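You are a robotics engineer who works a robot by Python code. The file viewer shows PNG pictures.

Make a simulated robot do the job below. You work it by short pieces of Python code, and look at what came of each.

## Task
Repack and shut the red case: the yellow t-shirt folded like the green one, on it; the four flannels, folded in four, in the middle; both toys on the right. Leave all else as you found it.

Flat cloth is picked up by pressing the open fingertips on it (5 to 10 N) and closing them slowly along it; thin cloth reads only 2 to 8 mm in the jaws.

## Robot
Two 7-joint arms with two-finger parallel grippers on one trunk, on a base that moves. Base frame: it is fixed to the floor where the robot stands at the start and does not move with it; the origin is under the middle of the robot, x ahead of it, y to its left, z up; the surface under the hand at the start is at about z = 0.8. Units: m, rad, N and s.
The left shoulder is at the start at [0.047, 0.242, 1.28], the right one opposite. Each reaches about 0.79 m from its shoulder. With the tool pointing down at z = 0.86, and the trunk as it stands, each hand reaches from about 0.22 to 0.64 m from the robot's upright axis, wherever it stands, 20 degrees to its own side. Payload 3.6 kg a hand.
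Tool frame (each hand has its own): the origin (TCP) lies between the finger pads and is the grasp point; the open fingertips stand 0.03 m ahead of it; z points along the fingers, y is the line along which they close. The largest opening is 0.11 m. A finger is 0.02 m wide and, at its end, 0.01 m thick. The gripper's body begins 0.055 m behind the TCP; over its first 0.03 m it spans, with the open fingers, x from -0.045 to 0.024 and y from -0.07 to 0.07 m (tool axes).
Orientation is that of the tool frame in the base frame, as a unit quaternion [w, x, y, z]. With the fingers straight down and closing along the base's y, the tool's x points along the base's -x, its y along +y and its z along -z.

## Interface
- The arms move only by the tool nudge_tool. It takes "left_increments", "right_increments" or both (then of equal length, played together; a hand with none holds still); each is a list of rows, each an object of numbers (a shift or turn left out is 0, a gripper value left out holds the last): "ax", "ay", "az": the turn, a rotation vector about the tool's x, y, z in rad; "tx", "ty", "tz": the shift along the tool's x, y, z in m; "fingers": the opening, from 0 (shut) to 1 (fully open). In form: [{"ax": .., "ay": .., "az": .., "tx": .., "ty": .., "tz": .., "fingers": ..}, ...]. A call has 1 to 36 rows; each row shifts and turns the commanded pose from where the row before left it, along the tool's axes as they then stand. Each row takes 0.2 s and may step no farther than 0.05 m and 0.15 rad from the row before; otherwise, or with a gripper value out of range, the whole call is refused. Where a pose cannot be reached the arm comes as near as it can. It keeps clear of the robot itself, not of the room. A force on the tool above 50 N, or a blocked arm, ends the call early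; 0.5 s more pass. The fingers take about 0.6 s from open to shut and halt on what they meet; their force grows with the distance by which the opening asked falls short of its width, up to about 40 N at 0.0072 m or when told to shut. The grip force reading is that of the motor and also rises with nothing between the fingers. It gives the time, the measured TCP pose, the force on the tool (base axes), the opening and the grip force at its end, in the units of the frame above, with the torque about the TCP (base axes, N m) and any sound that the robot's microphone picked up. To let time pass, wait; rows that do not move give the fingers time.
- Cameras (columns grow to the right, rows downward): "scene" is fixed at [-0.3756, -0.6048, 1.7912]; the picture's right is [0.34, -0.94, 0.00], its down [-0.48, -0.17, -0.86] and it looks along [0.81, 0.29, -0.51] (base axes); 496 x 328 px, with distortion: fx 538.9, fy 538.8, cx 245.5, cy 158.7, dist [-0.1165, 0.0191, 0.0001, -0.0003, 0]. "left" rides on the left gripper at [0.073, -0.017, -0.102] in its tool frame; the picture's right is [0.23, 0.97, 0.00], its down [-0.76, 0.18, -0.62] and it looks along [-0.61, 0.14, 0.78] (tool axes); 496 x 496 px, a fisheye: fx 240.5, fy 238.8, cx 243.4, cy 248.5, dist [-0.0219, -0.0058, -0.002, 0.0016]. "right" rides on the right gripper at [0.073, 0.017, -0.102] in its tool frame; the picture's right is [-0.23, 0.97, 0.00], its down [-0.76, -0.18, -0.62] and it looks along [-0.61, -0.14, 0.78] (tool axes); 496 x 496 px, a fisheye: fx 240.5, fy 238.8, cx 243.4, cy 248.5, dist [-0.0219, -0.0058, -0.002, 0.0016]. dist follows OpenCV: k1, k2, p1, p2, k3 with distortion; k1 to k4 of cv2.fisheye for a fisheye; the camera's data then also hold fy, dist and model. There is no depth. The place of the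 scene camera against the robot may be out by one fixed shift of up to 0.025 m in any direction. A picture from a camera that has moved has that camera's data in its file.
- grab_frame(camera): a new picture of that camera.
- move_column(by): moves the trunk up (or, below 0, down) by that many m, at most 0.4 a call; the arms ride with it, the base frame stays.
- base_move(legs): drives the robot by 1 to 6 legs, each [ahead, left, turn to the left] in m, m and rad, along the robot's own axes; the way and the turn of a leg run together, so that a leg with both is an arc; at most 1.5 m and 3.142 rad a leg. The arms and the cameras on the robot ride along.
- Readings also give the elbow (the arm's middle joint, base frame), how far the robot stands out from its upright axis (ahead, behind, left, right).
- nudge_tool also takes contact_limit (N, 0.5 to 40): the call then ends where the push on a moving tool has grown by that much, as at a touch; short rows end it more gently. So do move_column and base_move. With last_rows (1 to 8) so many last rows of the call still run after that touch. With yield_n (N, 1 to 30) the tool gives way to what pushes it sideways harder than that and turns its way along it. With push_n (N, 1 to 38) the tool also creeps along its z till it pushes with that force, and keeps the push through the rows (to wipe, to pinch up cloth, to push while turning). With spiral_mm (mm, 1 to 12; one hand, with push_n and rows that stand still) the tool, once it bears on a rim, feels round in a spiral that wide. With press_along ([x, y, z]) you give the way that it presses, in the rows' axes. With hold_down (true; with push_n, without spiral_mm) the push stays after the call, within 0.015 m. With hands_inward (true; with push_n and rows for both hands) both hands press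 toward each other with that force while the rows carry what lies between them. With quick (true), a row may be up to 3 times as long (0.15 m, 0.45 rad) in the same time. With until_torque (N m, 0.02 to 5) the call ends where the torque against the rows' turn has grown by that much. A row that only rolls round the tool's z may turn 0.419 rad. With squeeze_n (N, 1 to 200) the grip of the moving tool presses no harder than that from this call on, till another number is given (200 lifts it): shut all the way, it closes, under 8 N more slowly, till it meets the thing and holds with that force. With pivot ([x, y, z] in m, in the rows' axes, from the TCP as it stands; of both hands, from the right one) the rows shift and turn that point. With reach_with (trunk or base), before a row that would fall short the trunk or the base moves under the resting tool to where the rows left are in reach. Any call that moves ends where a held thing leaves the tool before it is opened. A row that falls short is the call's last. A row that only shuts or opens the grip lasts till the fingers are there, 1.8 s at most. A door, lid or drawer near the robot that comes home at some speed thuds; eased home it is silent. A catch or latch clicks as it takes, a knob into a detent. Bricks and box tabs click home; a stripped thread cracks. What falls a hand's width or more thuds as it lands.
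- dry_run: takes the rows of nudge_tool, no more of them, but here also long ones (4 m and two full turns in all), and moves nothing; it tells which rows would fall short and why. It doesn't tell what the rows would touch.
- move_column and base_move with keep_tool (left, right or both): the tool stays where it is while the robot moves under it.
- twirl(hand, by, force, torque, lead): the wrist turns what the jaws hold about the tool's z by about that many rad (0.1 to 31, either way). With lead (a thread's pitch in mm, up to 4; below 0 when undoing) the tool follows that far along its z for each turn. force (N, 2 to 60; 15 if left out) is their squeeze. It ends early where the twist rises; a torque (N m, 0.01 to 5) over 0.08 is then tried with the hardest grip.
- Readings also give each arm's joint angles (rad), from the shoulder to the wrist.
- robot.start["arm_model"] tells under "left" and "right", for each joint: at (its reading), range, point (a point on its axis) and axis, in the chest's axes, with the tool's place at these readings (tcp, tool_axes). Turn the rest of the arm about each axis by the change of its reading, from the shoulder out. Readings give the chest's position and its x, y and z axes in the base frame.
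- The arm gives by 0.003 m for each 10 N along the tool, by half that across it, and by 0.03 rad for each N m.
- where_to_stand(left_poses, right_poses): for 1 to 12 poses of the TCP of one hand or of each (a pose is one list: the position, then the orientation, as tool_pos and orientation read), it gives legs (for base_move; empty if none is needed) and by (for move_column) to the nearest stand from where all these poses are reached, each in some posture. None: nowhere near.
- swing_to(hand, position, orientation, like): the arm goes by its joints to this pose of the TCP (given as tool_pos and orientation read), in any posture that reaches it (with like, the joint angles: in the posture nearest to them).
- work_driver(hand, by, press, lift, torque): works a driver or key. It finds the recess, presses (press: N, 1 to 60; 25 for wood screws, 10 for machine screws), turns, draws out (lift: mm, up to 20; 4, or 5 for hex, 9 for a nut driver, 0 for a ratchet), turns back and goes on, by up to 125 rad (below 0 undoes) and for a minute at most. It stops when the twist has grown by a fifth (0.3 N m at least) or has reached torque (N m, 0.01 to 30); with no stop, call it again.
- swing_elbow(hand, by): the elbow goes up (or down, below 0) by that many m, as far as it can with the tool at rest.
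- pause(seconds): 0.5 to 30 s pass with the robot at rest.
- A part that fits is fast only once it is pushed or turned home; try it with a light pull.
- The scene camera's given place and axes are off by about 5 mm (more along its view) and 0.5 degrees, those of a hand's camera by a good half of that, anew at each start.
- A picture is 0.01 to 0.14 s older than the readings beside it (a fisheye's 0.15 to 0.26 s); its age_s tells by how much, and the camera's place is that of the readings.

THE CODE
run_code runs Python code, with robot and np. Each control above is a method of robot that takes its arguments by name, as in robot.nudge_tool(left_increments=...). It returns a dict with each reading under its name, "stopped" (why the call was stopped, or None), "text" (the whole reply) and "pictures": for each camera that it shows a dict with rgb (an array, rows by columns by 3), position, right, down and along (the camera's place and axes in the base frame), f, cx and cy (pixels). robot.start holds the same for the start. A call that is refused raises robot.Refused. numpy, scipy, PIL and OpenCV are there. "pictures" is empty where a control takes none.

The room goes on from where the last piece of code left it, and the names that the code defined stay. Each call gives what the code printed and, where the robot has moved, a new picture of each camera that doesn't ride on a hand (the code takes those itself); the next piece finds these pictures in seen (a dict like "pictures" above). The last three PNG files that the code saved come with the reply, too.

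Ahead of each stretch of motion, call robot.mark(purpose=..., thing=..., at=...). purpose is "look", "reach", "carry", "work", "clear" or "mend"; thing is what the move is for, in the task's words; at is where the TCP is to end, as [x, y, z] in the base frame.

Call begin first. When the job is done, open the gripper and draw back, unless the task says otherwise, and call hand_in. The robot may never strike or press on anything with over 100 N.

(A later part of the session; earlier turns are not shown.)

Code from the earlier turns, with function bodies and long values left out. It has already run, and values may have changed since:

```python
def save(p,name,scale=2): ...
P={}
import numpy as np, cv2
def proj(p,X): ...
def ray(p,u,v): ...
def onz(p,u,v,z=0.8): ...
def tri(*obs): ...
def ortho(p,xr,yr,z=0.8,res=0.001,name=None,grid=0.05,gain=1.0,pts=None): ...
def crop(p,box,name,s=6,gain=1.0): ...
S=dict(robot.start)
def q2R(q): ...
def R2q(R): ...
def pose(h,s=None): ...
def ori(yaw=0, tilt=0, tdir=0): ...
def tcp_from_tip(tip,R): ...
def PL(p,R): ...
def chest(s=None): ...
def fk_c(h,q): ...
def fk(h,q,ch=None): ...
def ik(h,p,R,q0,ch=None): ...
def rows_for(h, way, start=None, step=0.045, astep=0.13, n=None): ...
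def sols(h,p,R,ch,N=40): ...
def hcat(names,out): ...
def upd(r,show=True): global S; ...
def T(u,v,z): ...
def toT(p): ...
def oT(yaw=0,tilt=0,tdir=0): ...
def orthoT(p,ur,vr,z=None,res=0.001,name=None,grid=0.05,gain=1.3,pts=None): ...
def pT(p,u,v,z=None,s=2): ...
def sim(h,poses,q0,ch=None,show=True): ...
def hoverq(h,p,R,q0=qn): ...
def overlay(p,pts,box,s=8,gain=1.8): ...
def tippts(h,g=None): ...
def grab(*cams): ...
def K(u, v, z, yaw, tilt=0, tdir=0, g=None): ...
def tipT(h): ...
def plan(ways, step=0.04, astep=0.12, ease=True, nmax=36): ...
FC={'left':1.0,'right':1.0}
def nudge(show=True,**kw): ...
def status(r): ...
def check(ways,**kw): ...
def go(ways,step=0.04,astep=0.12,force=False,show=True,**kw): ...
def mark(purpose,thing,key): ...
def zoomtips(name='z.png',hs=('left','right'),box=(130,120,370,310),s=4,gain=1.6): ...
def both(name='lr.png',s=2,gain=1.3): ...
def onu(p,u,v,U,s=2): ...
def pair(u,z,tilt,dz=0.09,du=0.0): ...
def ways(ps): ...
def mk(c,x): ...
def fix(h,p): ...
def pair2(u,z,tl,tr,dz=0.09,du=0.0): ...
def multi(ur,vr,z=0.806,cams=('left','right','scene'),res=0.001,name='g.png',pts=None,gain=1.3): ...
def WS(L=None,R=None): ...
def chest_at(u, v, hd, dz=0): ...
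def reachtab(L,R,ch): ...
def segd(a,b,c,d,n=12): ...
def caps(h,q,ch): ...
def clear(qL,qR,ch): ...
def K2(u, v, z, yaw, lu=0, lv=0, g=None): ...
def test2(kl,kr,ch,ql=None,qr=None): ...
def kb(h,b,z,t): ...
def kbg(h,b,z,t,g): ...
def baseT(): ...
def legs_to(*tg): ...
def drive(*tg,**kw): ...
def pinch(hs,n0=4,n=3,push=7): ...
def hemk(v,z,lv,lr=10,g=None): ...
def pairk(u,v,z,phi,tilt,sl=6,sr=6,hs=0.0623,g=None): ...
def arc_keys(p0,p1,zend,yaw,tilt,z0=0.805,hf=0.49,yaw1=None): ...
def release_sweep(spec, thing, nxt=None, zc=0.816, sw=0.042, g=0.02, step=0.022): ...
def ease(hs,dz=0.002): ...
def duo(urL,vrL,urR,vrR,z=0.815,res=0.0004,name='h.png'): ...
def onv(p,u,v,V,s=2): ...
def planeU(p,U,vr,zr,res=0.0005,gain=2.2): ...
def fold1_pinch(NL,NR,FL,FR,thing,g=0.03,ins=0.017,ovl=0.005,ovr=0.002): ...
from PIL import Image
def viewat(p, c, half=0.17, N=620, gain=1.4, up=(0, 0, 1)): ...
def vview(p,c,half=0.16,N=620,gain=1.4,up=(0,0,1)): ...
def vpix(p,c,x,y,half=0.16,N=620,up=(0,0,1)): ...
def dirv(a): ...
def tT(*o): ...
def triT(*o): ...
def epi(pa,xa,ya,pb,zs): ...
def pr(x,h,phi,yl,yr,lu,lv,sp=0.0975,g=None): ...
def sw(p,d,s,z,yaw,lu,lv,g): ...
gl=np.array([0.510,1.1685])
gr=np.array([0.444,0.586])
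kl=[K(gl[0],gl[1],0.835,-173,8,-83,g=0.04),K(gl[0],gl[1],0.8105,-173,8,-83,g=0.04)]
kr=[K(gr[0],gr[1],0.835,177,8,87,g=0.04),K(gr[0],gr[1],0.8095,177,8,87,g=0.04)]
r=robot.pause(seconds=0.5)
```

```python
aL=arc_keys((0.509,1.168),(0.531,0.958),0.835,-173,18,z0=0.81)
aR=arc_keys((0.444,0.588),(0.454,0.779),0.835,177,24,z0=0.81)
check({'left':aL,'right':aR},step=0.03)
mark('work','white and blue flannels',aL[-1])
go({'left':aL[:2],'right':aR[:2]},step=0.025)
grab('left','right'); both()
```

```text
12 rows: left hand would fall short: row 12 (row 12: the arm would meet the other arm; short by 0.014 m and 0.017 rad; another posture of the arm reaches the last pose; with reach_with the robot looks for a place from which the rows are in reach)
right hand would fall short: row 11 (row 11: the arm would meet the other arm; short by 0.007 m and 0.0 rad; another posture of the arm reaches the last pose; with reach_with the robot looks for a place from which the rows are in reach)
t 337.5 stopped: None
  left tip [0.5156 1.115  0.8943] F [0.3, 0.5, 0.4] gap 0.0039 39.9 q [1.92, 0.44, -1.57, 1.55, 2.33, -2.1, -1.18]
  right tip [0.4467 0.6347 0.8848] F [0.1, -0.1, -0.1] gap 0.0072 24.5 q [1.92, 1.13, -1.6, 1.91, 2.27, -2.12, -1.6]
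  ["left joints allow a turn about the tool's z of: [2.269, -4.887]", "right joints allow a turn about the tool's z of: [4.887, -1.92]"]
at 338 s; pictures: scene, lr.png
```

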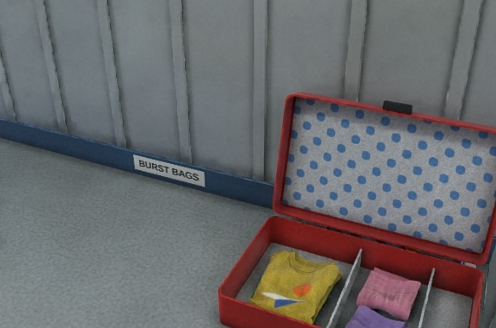

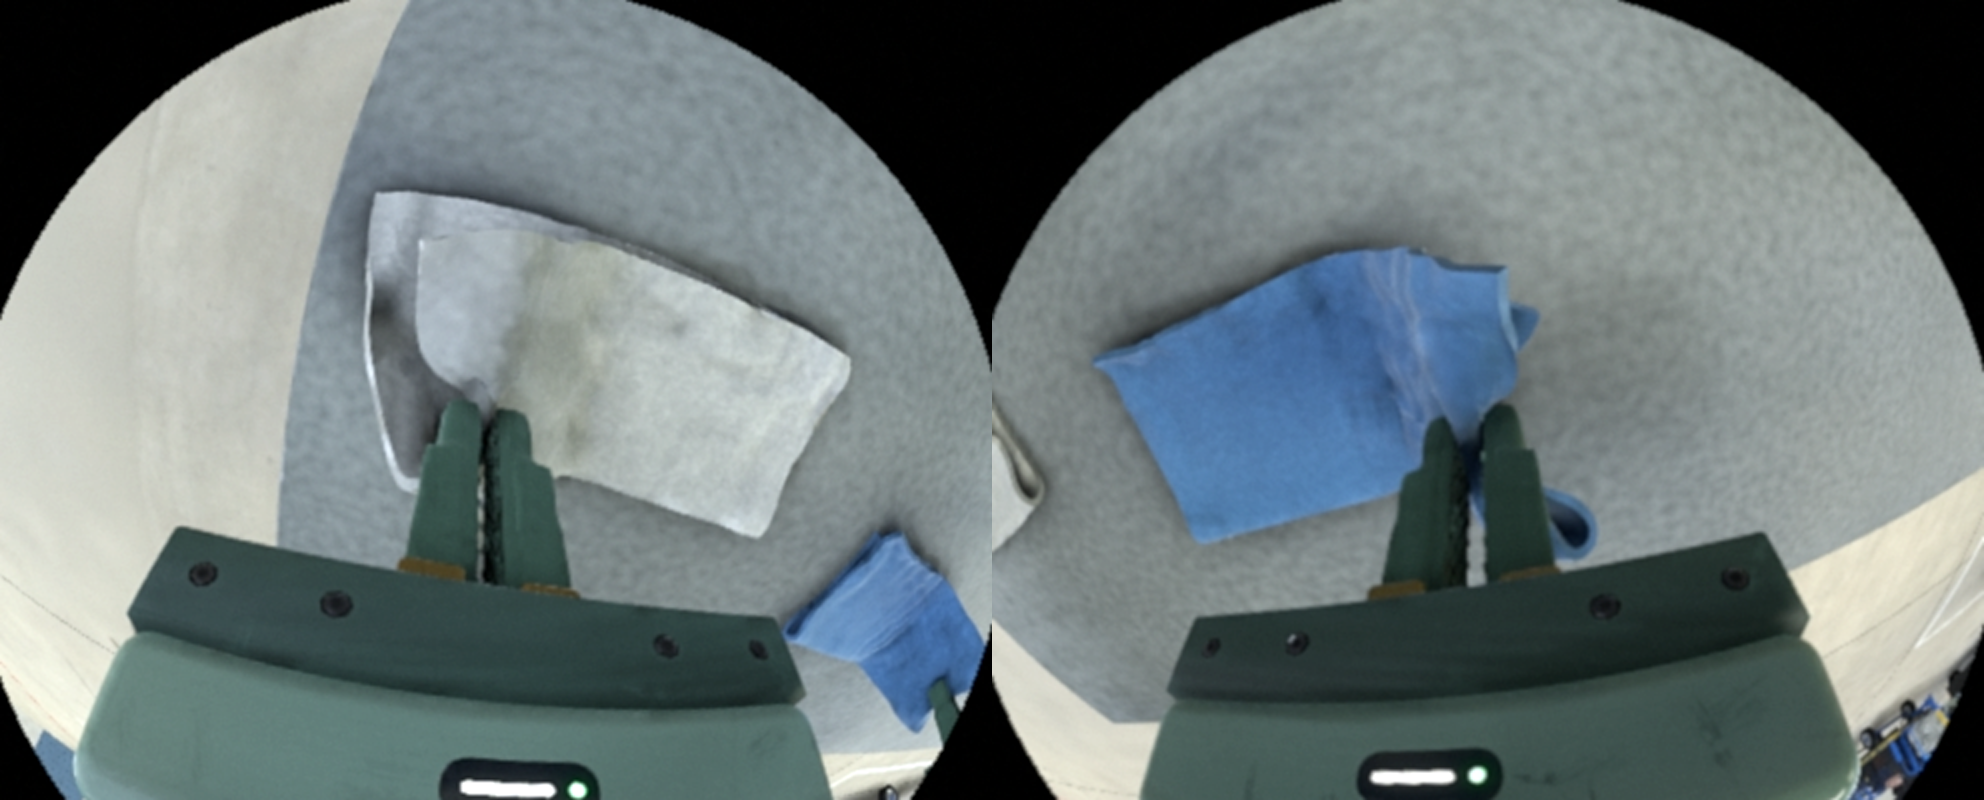

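```python
print(len(aR))
bL=[K(0.512,1.142,0.868,-173,8,-83),K(0.5095,1.160,0.84,-173,6,-83),K(0.509,1.166,0.818,-173,5,-83)]
mark('work','blue flannel',aR[-1])
go({'left':bL,'right':aR[2:]},step=0.025)
grab('left','right'); both()
duo((0.38,0.65),(0.86,1.22),(0.33,0.60),(0.52,0.88),z=0.808,res=0.0004)
```

```text
5
t 340.0 stopped: None
  left tip [0.5089 1.1655 0.8171] F [0.1, 0.5, 0.8] gap 0.0039 39.9 q [1.63, 0.7, -1.42, 1.7, 2.05, -1.85, -1.43]
  right tip [0.4536 0.7794 0.8346] F [0.2, -0.2, 0.1] gap 0.0072 23.9 q [1.94, 0.56, -1.83, 1.85, 2.26, -2.18, -1.06]
  ["left joints allow a turn about the tool's z of: [1.92, -4.887]", "right joints allow a turn about the tool's z of: [4.538, -2.269]"]
at 340 s; pictures: scene, lr.png, h.png
```

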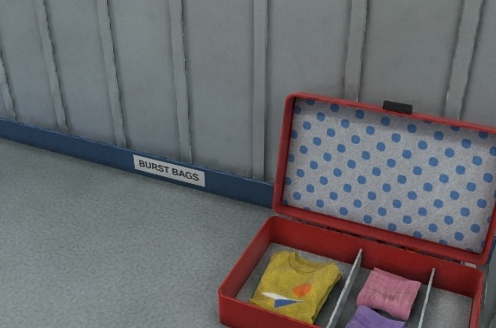

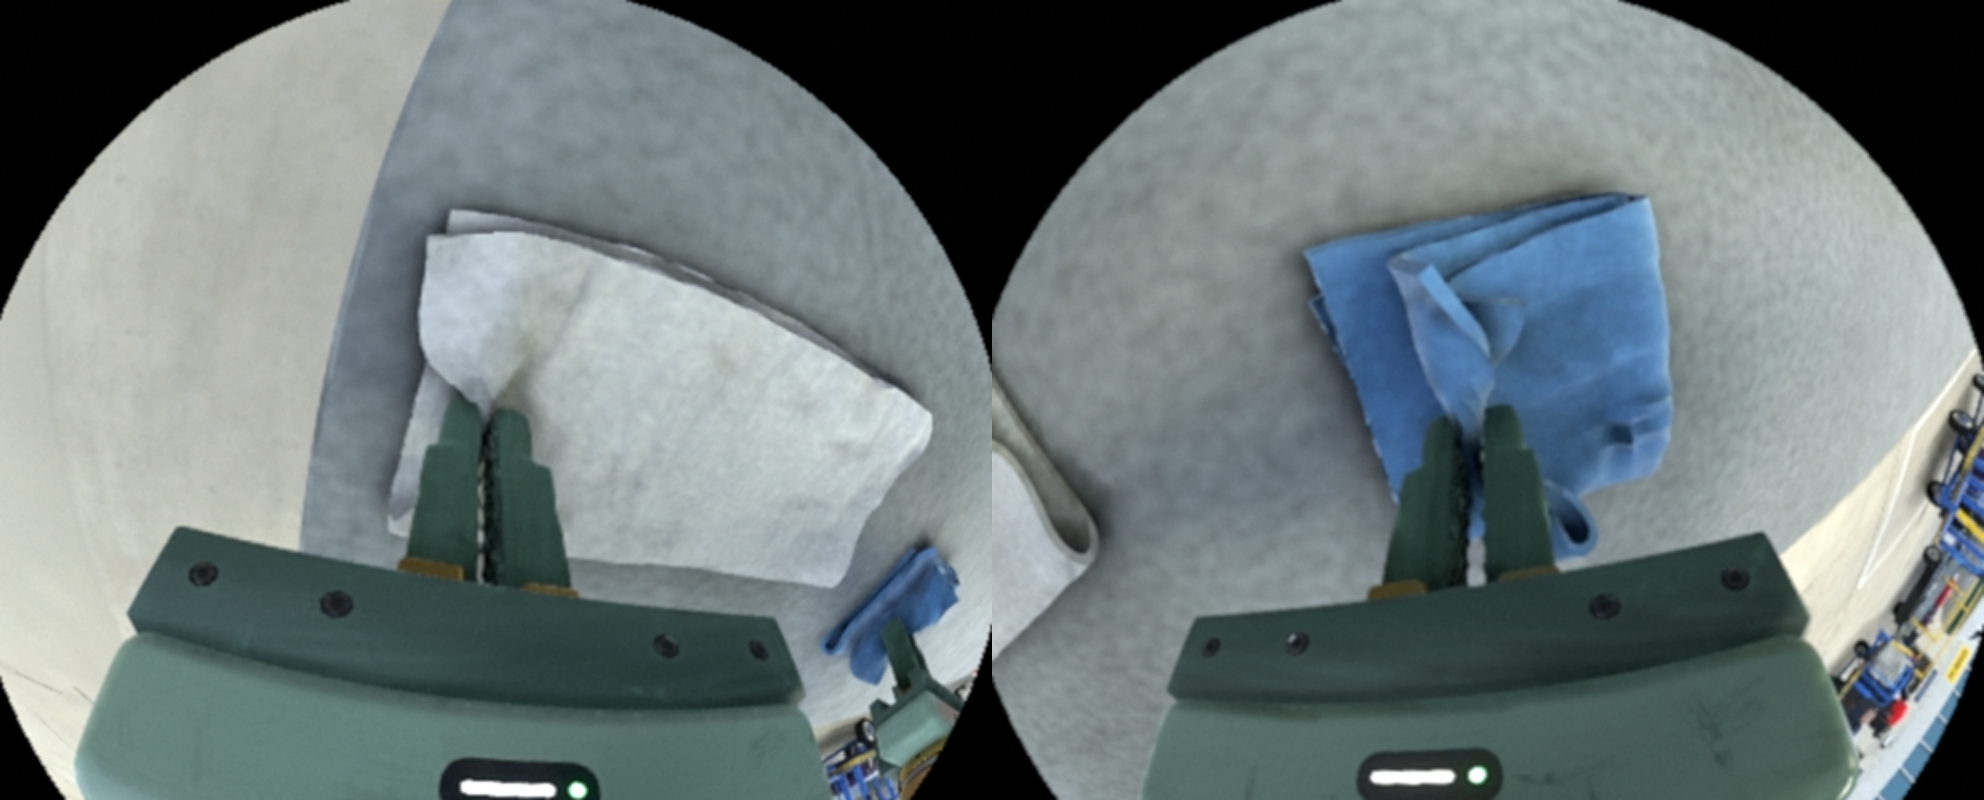

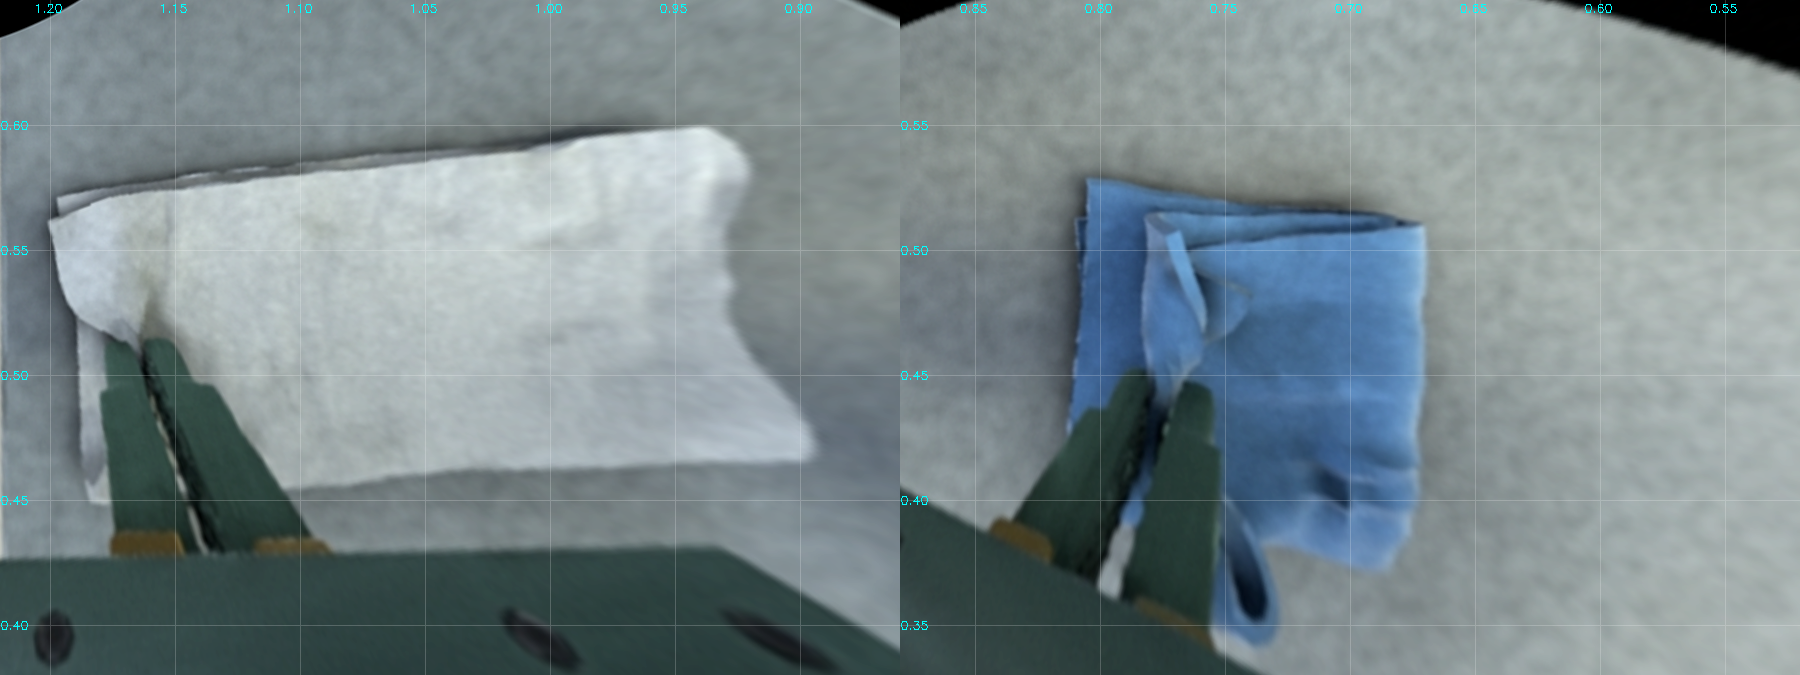

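```python
d=dirv(87); p=np.array([0.454,0.781])
def kk(s,z,t=24,g=None): q=p+s*d; return K(q[0],q[1],z,177,t,87,g=g)
mark('clear','blue flannel',kk(0.06,0.86))
go({'right':[kk(0,0.823)]},step=0.012,show=False)
nudge(left_increments=[{'fingers':0.15},{'fingers':0.28},{'fingers':0.4}],right_increments=[{'fingers':0.12},{'fingers':0.18},{'fingers':0.236}],show=False)
kr=[kk(0.025,0.8235,g=0.026),kk(0.05,0.824,g=0.026),kk(0.058,0.85,g=0.03),K(0.452,0.76,0.895,177,20,87,g=0.045),K(0.45,0.685,0.885,178,20,88,g=0.05)]
kl=[K(0.509,1.167,0.823,-173,6,-83,g=0.044),K(0.509,1.170,0.832,-173,7,-83,g=0.044),K(0.509,1.172,0.838,-173,8,-83,g=0.044),K(0.509,1.173,0.84,-173,8,-83,g=0.044),K(0.509,1.173,0.84,-173,8,-83,g=0.044)]
go({'left':kl,'right':kr},step=0.022)
grab('left','right'); both()
duo((0.38,0.65),(0.86,1.22),(0.33,0.60),(0.52,0.88),z=0.81,res=0.0004)
```

```text
t 350.8 stopped: None
  left tip [0.5092 1.1732 0.8402] F [0.1, 0.6, 0.5] gap 0.0438 0.0 q [1.66, 0.74, -1.39, 1.72, 2.11, -1.86, -1.46]
  right tip [0.449  0.685  0.8843] F [0.5, -0.1, 0.0] gap 0.0483 0.1 q [1.64, 1.23, -1.28, 1.87, 2.36, -1.78, -1.92]
  ["left joints allow a turn about the tool's z of: [2.094, -5.061]", "right joints allow a turn about the tool's z of: [5.236, -1.745]"]
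at 351 s; pictures: scene, lr.png, h.png
```

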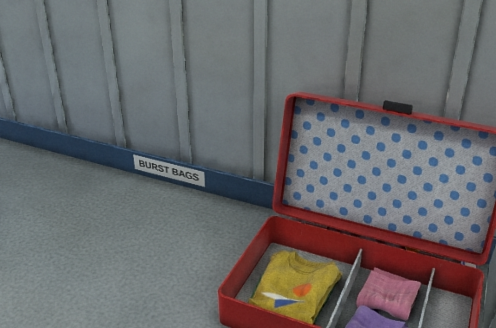

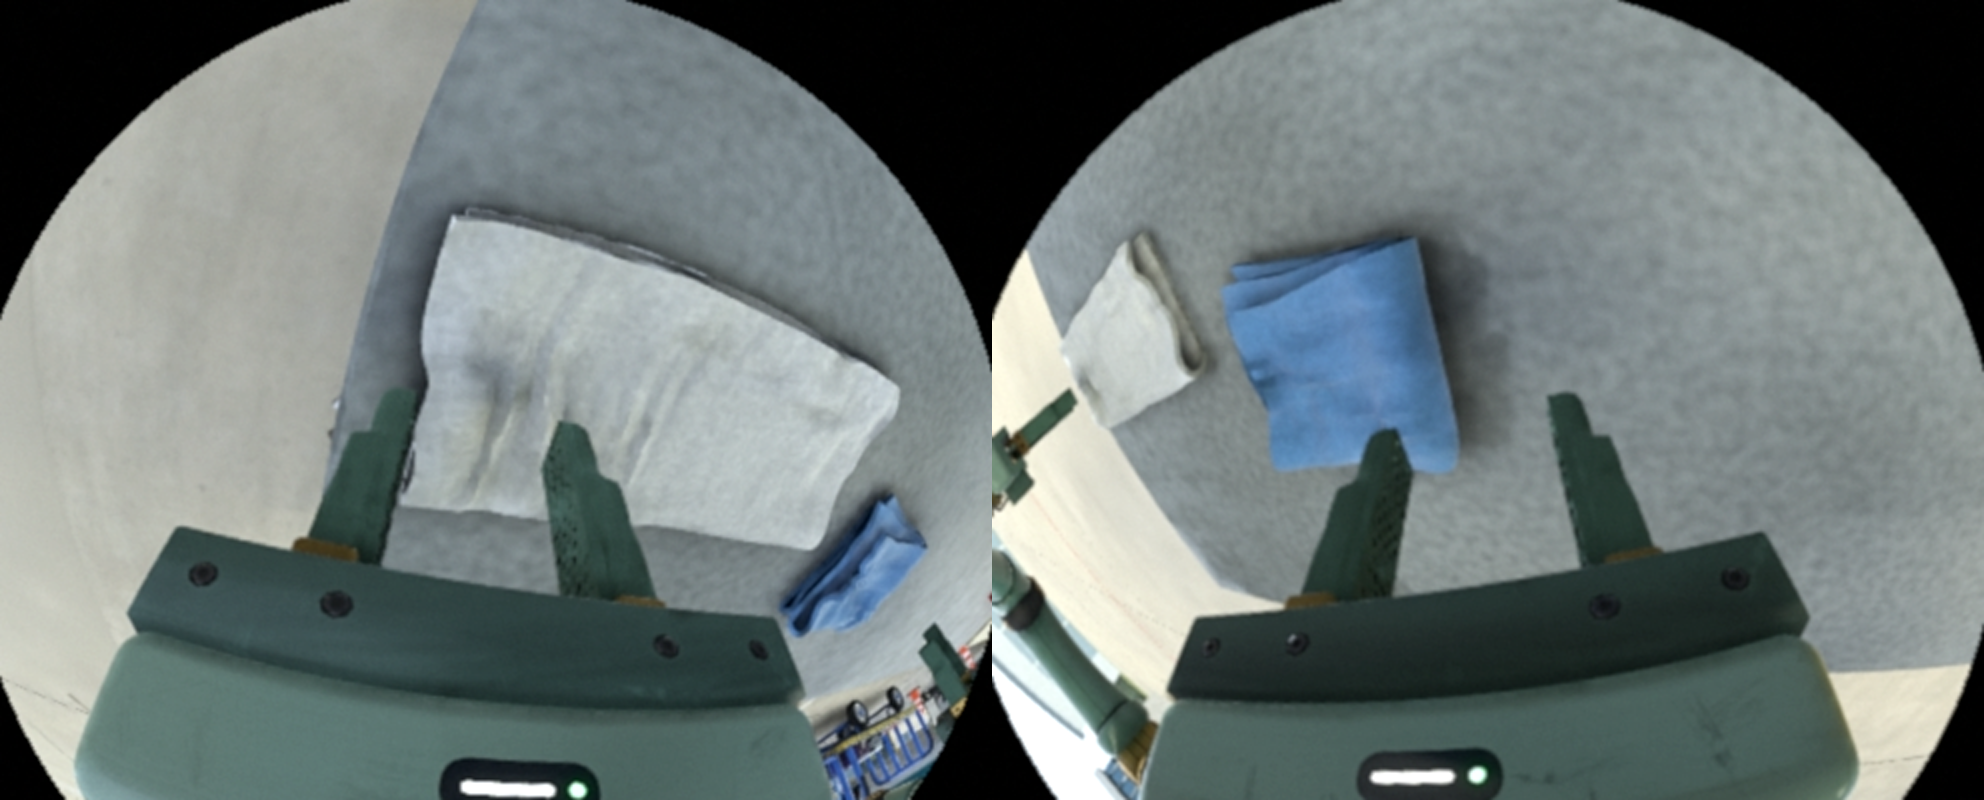

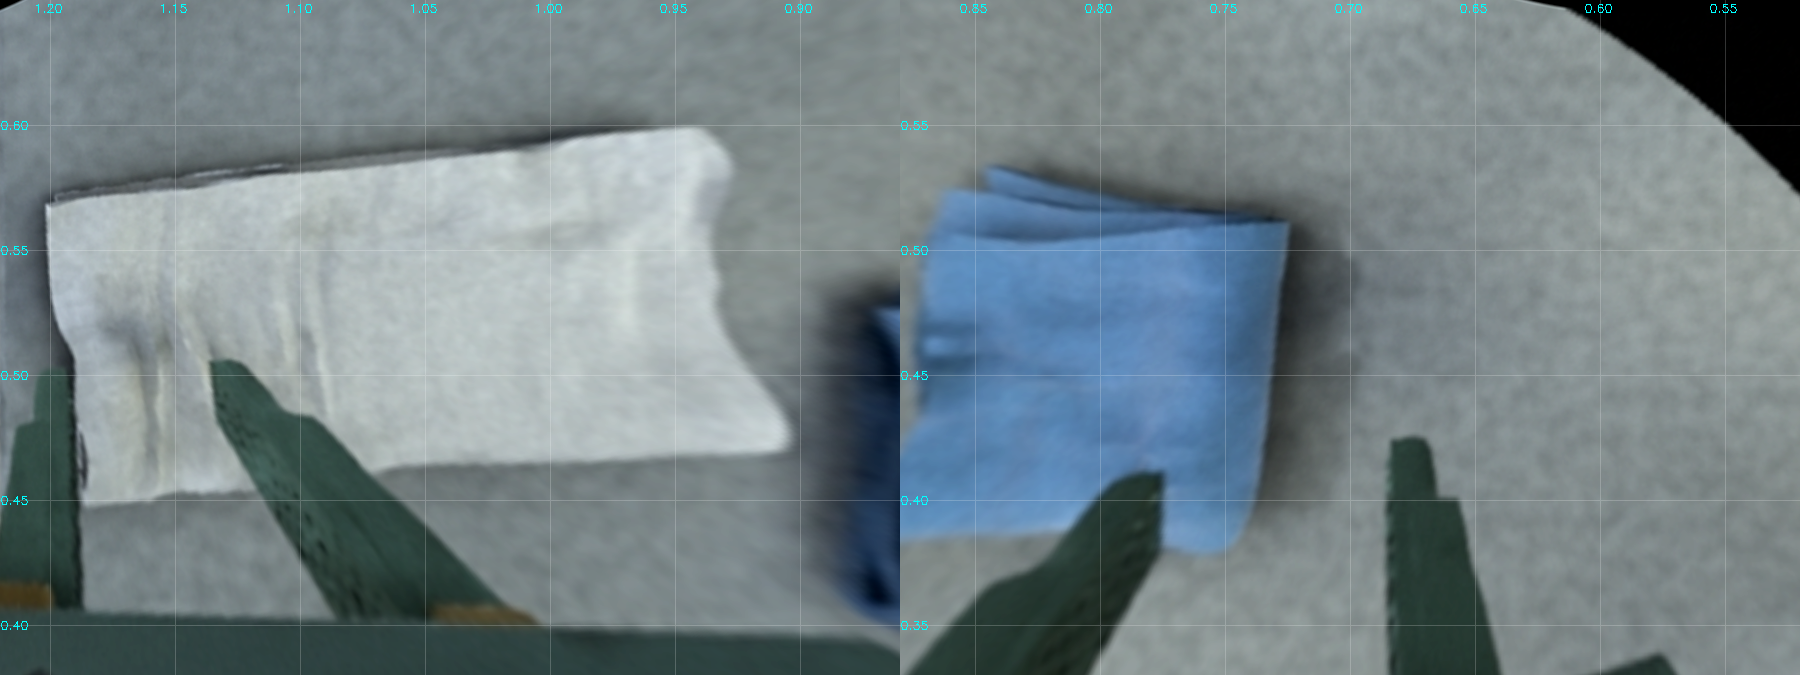

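```python
ims=[vview(P['right'],(0.45,0.80,0.815),half=0.10),vview(P['left'],(0.45,0.80,0.815),half=0.10),vview(P['right'],(0.53,0.95,0.815),half=0.12)]
Image.fromarray(np.hstack(ims)).save('v.png')
crop(P['left'],(170,90,300,270),'c1.png',s=7,gain=1.4)
print(toT(P['right']['position']),toT(P['left']['position']))
```

```text
[0.52577591 0.61835929 1.00381022] [0.58119946 1.21703684 0.96801764]
at 351 s; pictures: v.png, c1.png
```

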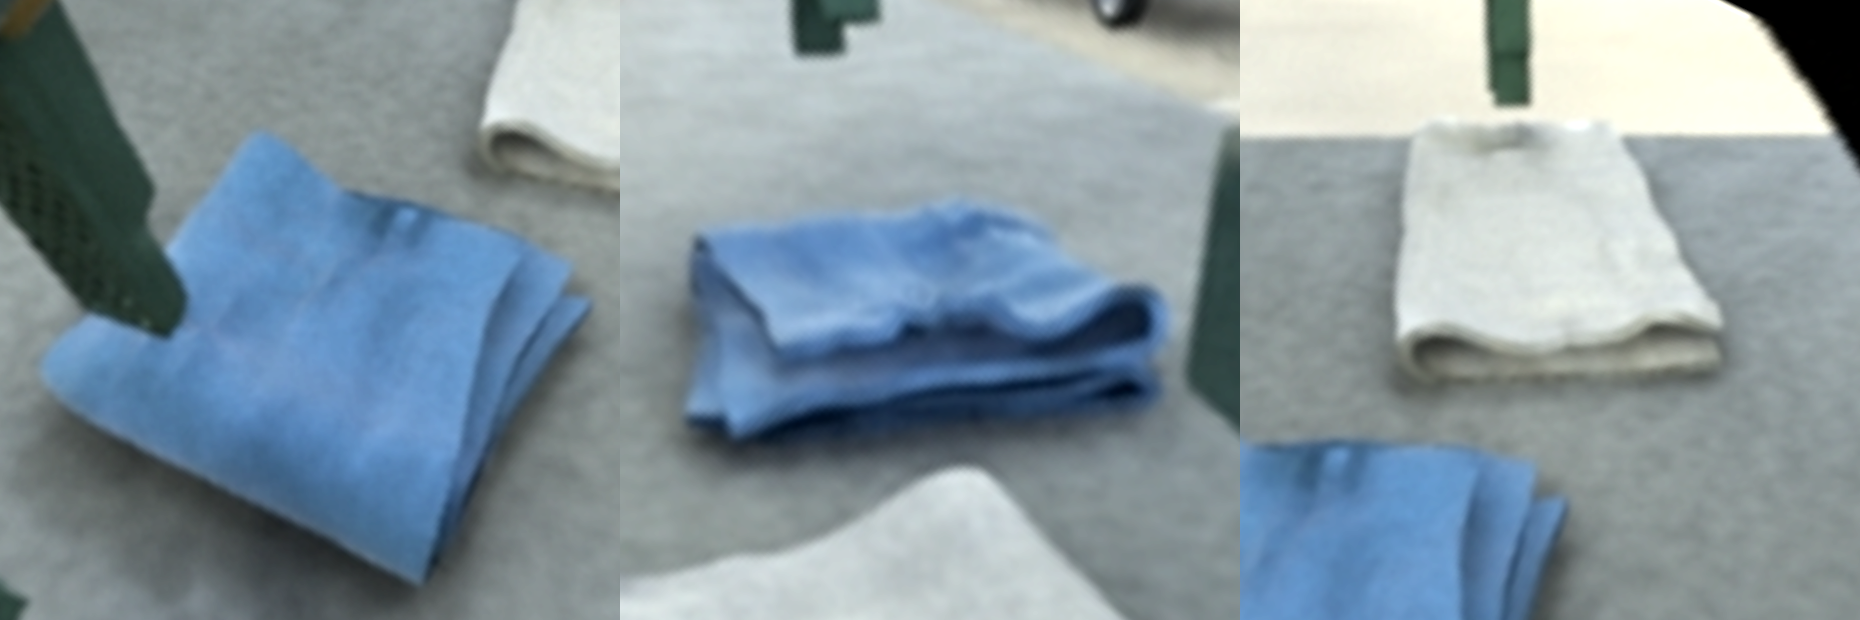

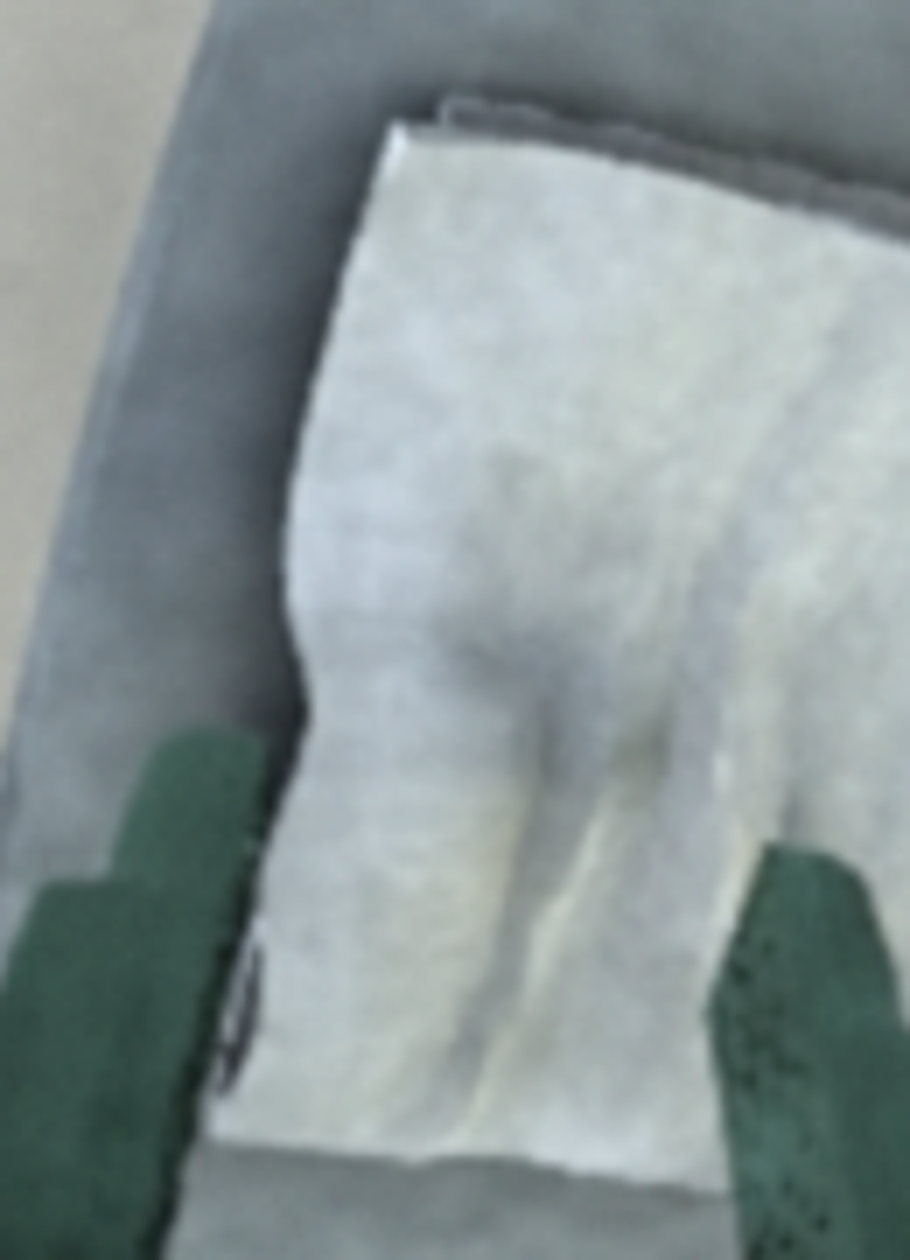

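```python
kl=[K(0.506,1.176,0.825,-173,8,-83,g=0.048),K(0.506,1.176,0.8115,-173,8,-83,g=0.048)]
mark('mend','white flannel',kl[-1])
go({'left':kl},step=0.02)
pinch(['left'],n0=3,n=5,push=7)
grab('left'); zoomtips(hs=('left',))
orthoT(P['left'],(0.38,0.65),(0.86,1.22),z=0.808,res=0.0004,name='o1.png')
```

```text
t 351.8 stopped: None
  left tip [0.5063 1.1762 0.8115] F [0.2, 0.5, 0.7] gap 0.0477 0.0 q [1.59, 0.75, -1.38, 1.73, 2.03, -1.81, -1.49]
  right tip [0.4492 0.6854 0.8844] F [0.5, -0.2, 0.0] gap 0.0483 0.1 q [1.64, 1.23, -1.28, 1.87, 2.36, -1.78, -1.92]
  ["left joints allow a turn about the tool's z of: [1.571, -5.061]"]
t 354.7 stopped: None
  left tip [0.506  1.1748 0.8079] F [1.0, 0.3, 7.0] gap 0.0078 30.1 q [1.58, 0.75, -1.38, 1.73, 2.01, -1.79, -1.49]
  right tip [0.4488 0.6853 0.8844] F [0.5, -0.1, -0.1] gap 0.0483 0.0 q [1.64, 1.23, -1.28, 1.87, 2.36, -1.78, -1.92]
  ["left joints allow a turn about the tool's z of: [1.571, -5.061]"]
at 355 s; pictures: scene, z.png, o1.png
```

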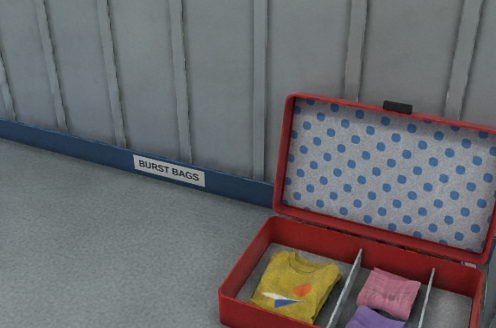

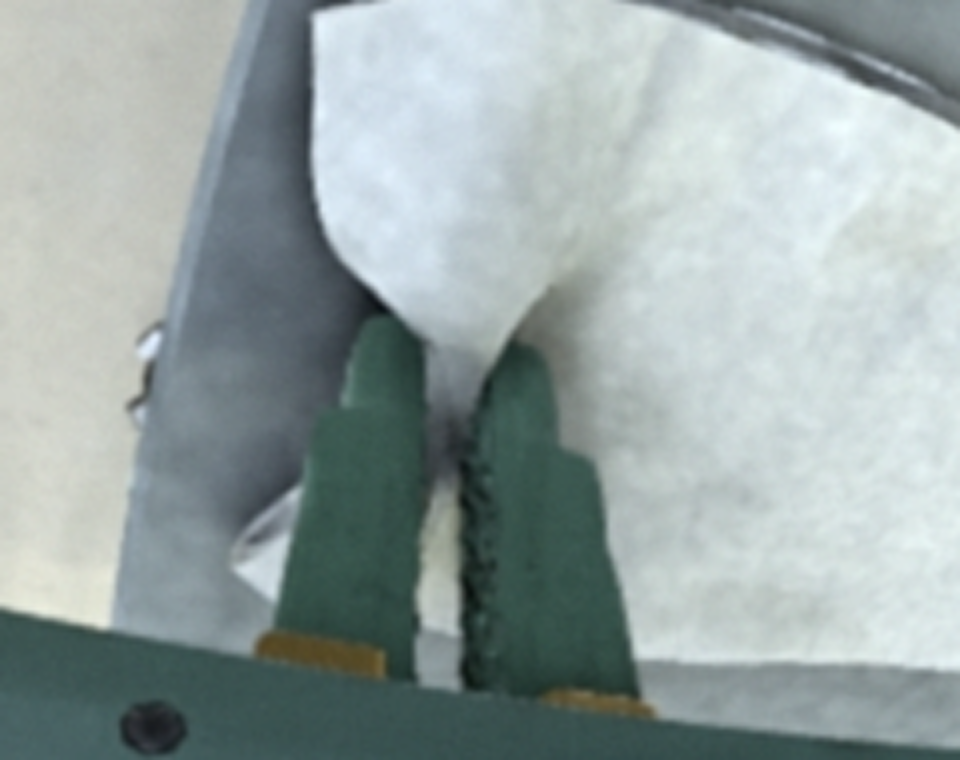

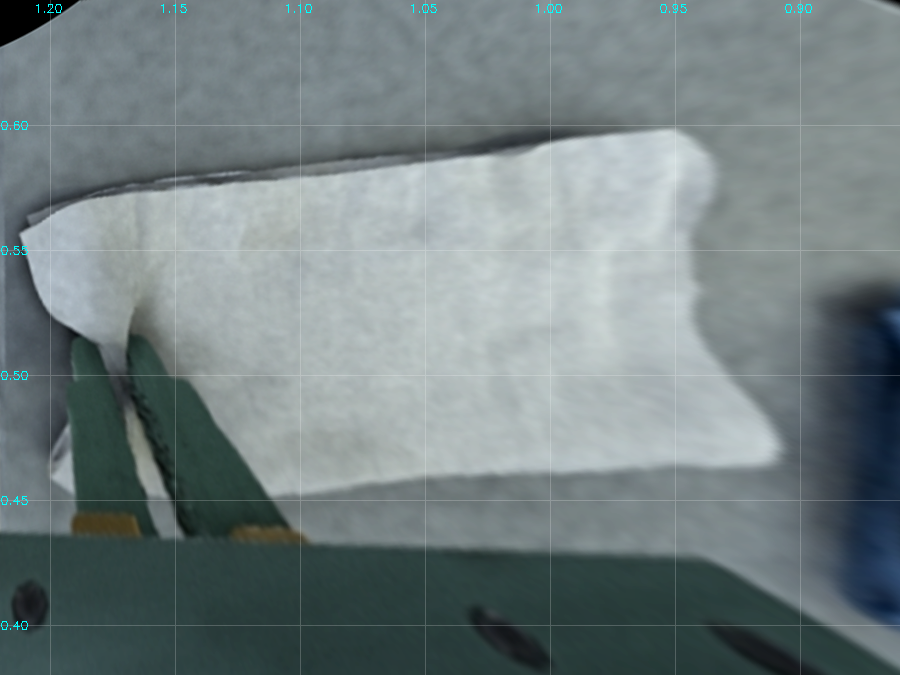

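```python
aL=arc_keys((0.506,1.175),(0.528,0.985),0.835,-173,18,z0=0.81)
mark('work','white flannel',aL[-1])
go({'left':aL},step=0.025)
grab('left','right'); both()
orthoT(P['left'],(0.38,0.65),(0.86,1.22),z=0.808,res=0.0004,name='o1.png')
```

```text
t 357.8 stopped: None
  left tip [0.5277 0.9857 0.8317] F [0.4, -0.6, 0.2] gap 0.0072 28.0 q [1.82, -0.15, -1.69, 0.92, 2.3, -2.19, -1.17]
  right tip [0.4491 0.6853 0.8845] F [0.5, -0.2, 0.0] gap 0.0483 0.1 q [1.64, 1.23, -1.28, 1.87, 2.36, -1.78, -1.92]
  ["left joints allow a turn about the tool's z of: [2.094, -4.538]"]
at 358 s; pictures: scene, lr.png, o1.png
```

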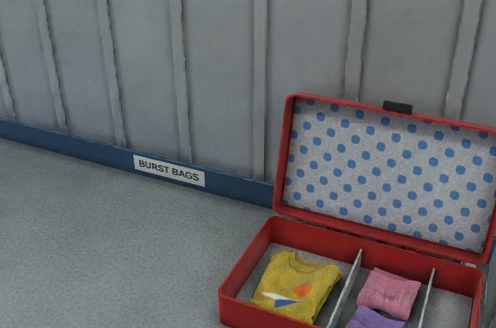

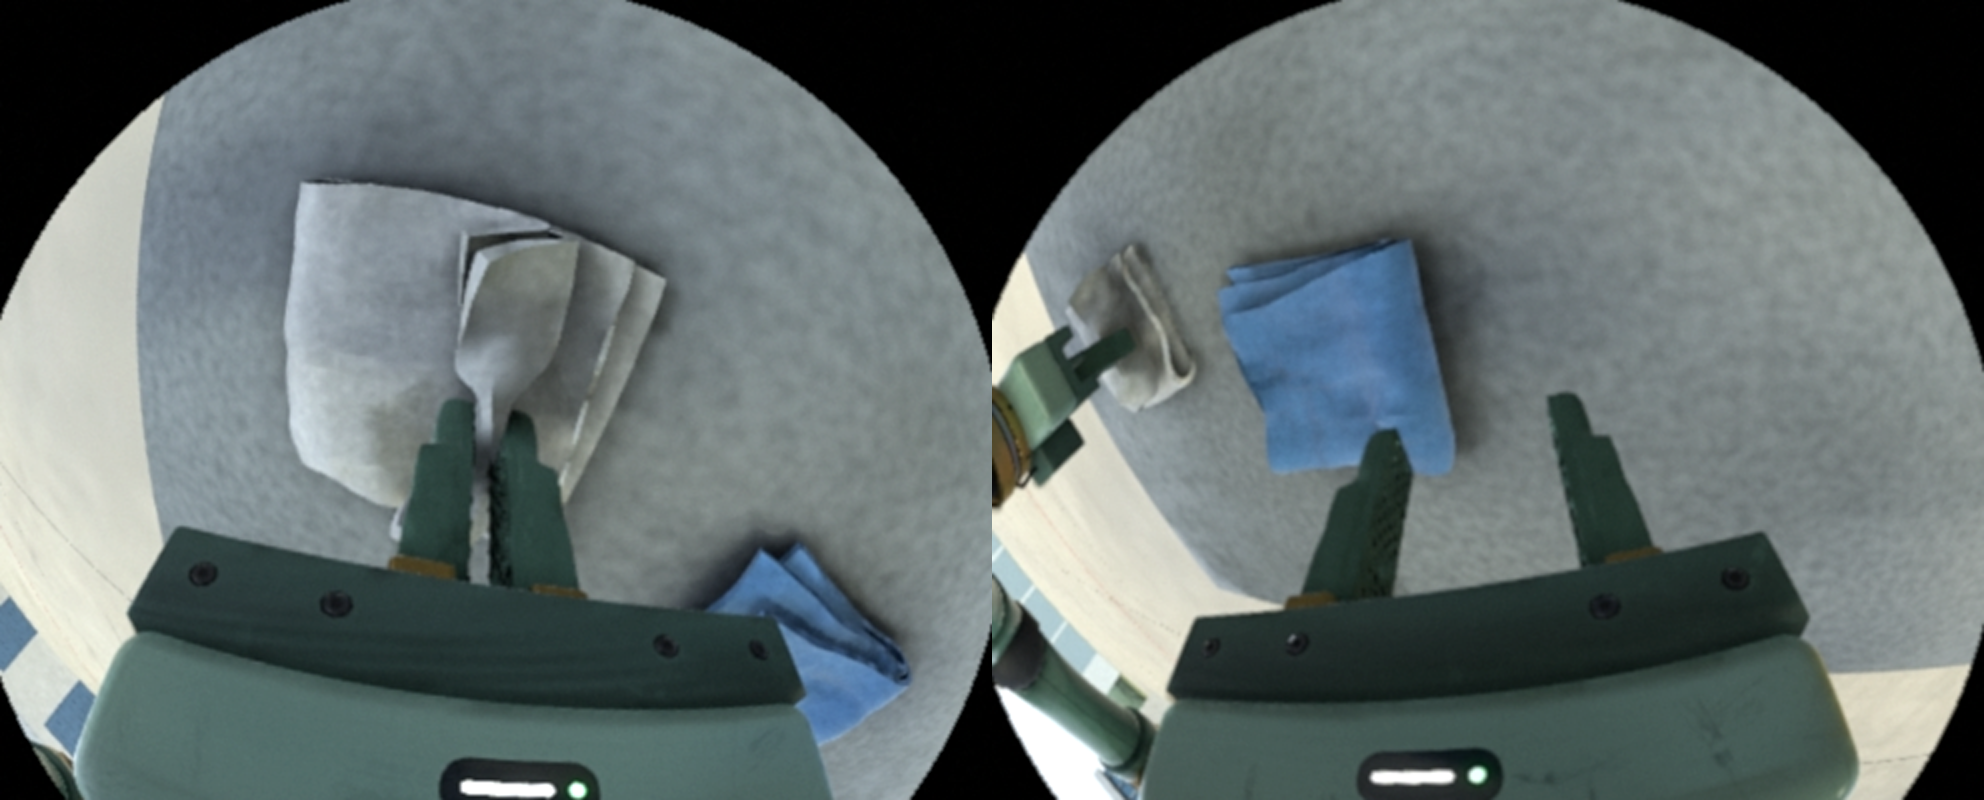

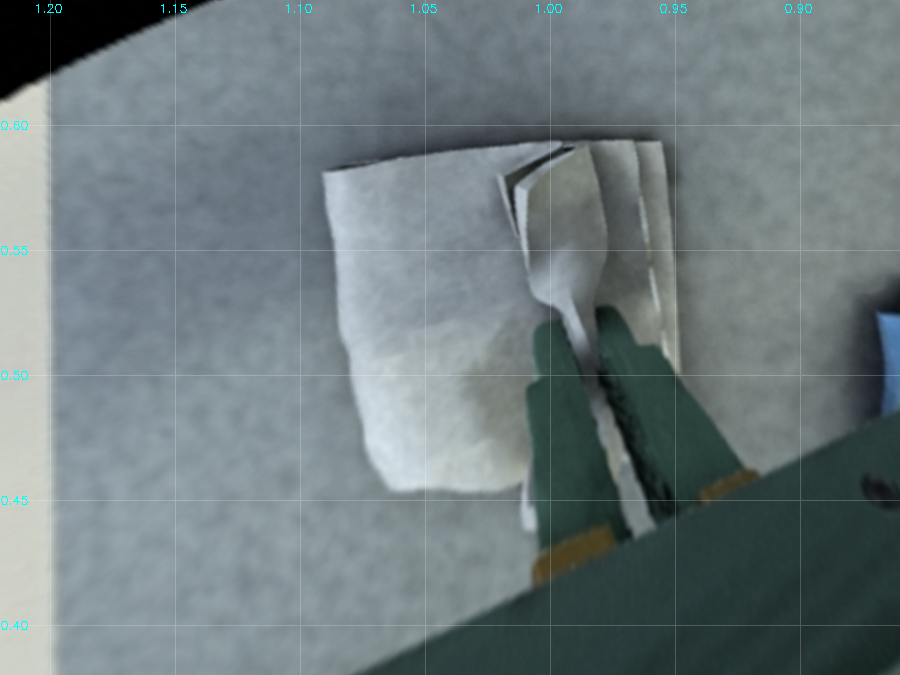

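```python
d=dirv(-83); p=np.array([0.528,0.986])
def kk(s,z,t=18,g=None): q=p+s*d; return K(q[0],q[1],z,-173,t,-83,g=g)
kl=[kk(0.024,0.8245,g=0.026),kk(0.048,0.8255,g=0.026),kk(0.054,0.85,g=0.03),K(0.526,0.99,0.895,-173,18,-83,g=0.045),K(0.52,1.06,0.885,-173,20,-83,g=0.05)]
check({'left':[kk(0,0.824)]+kl},step=0.022)
mark('clear','white flannel',kl[-1])
go({'left':[kk(0,0.824)]},step=0.012,show=False)
nudge(left_increments=[{'fingers':0.12},{'fingers':0.18},{'fingers':0.236}],show=False)
go({'left':kl},step=0.022)
grab('left','right'); both()
duo((0.38,0.65),(0.86,1.22),(0.33,0.60),(0.56,0.92),z=0.812,res=0.0004)
```

```text
17 rows: every row is in reach
t 369.2 stopped: None
  left tip [0.5197 1.0602 0.8849] F [0.0, 0.8, 0.9] gap 0.051 0.0 q [1.67, 0.54, -1.3, 1.65, 2.1, -1.73, -1.4]
  right tip [0.449  0.6852 0.8844] F [0.5, -0.2, 0.0] gap 0.0483 0.1 q [1.64, 1.23, -1.28, 1.87, 2.36, -1.78, -1.92]
  ["left joints allow a turn about the tool's z of: [1.745, -5.236]"]
at 369 s; pictures: scene, lr.png, h.png
```

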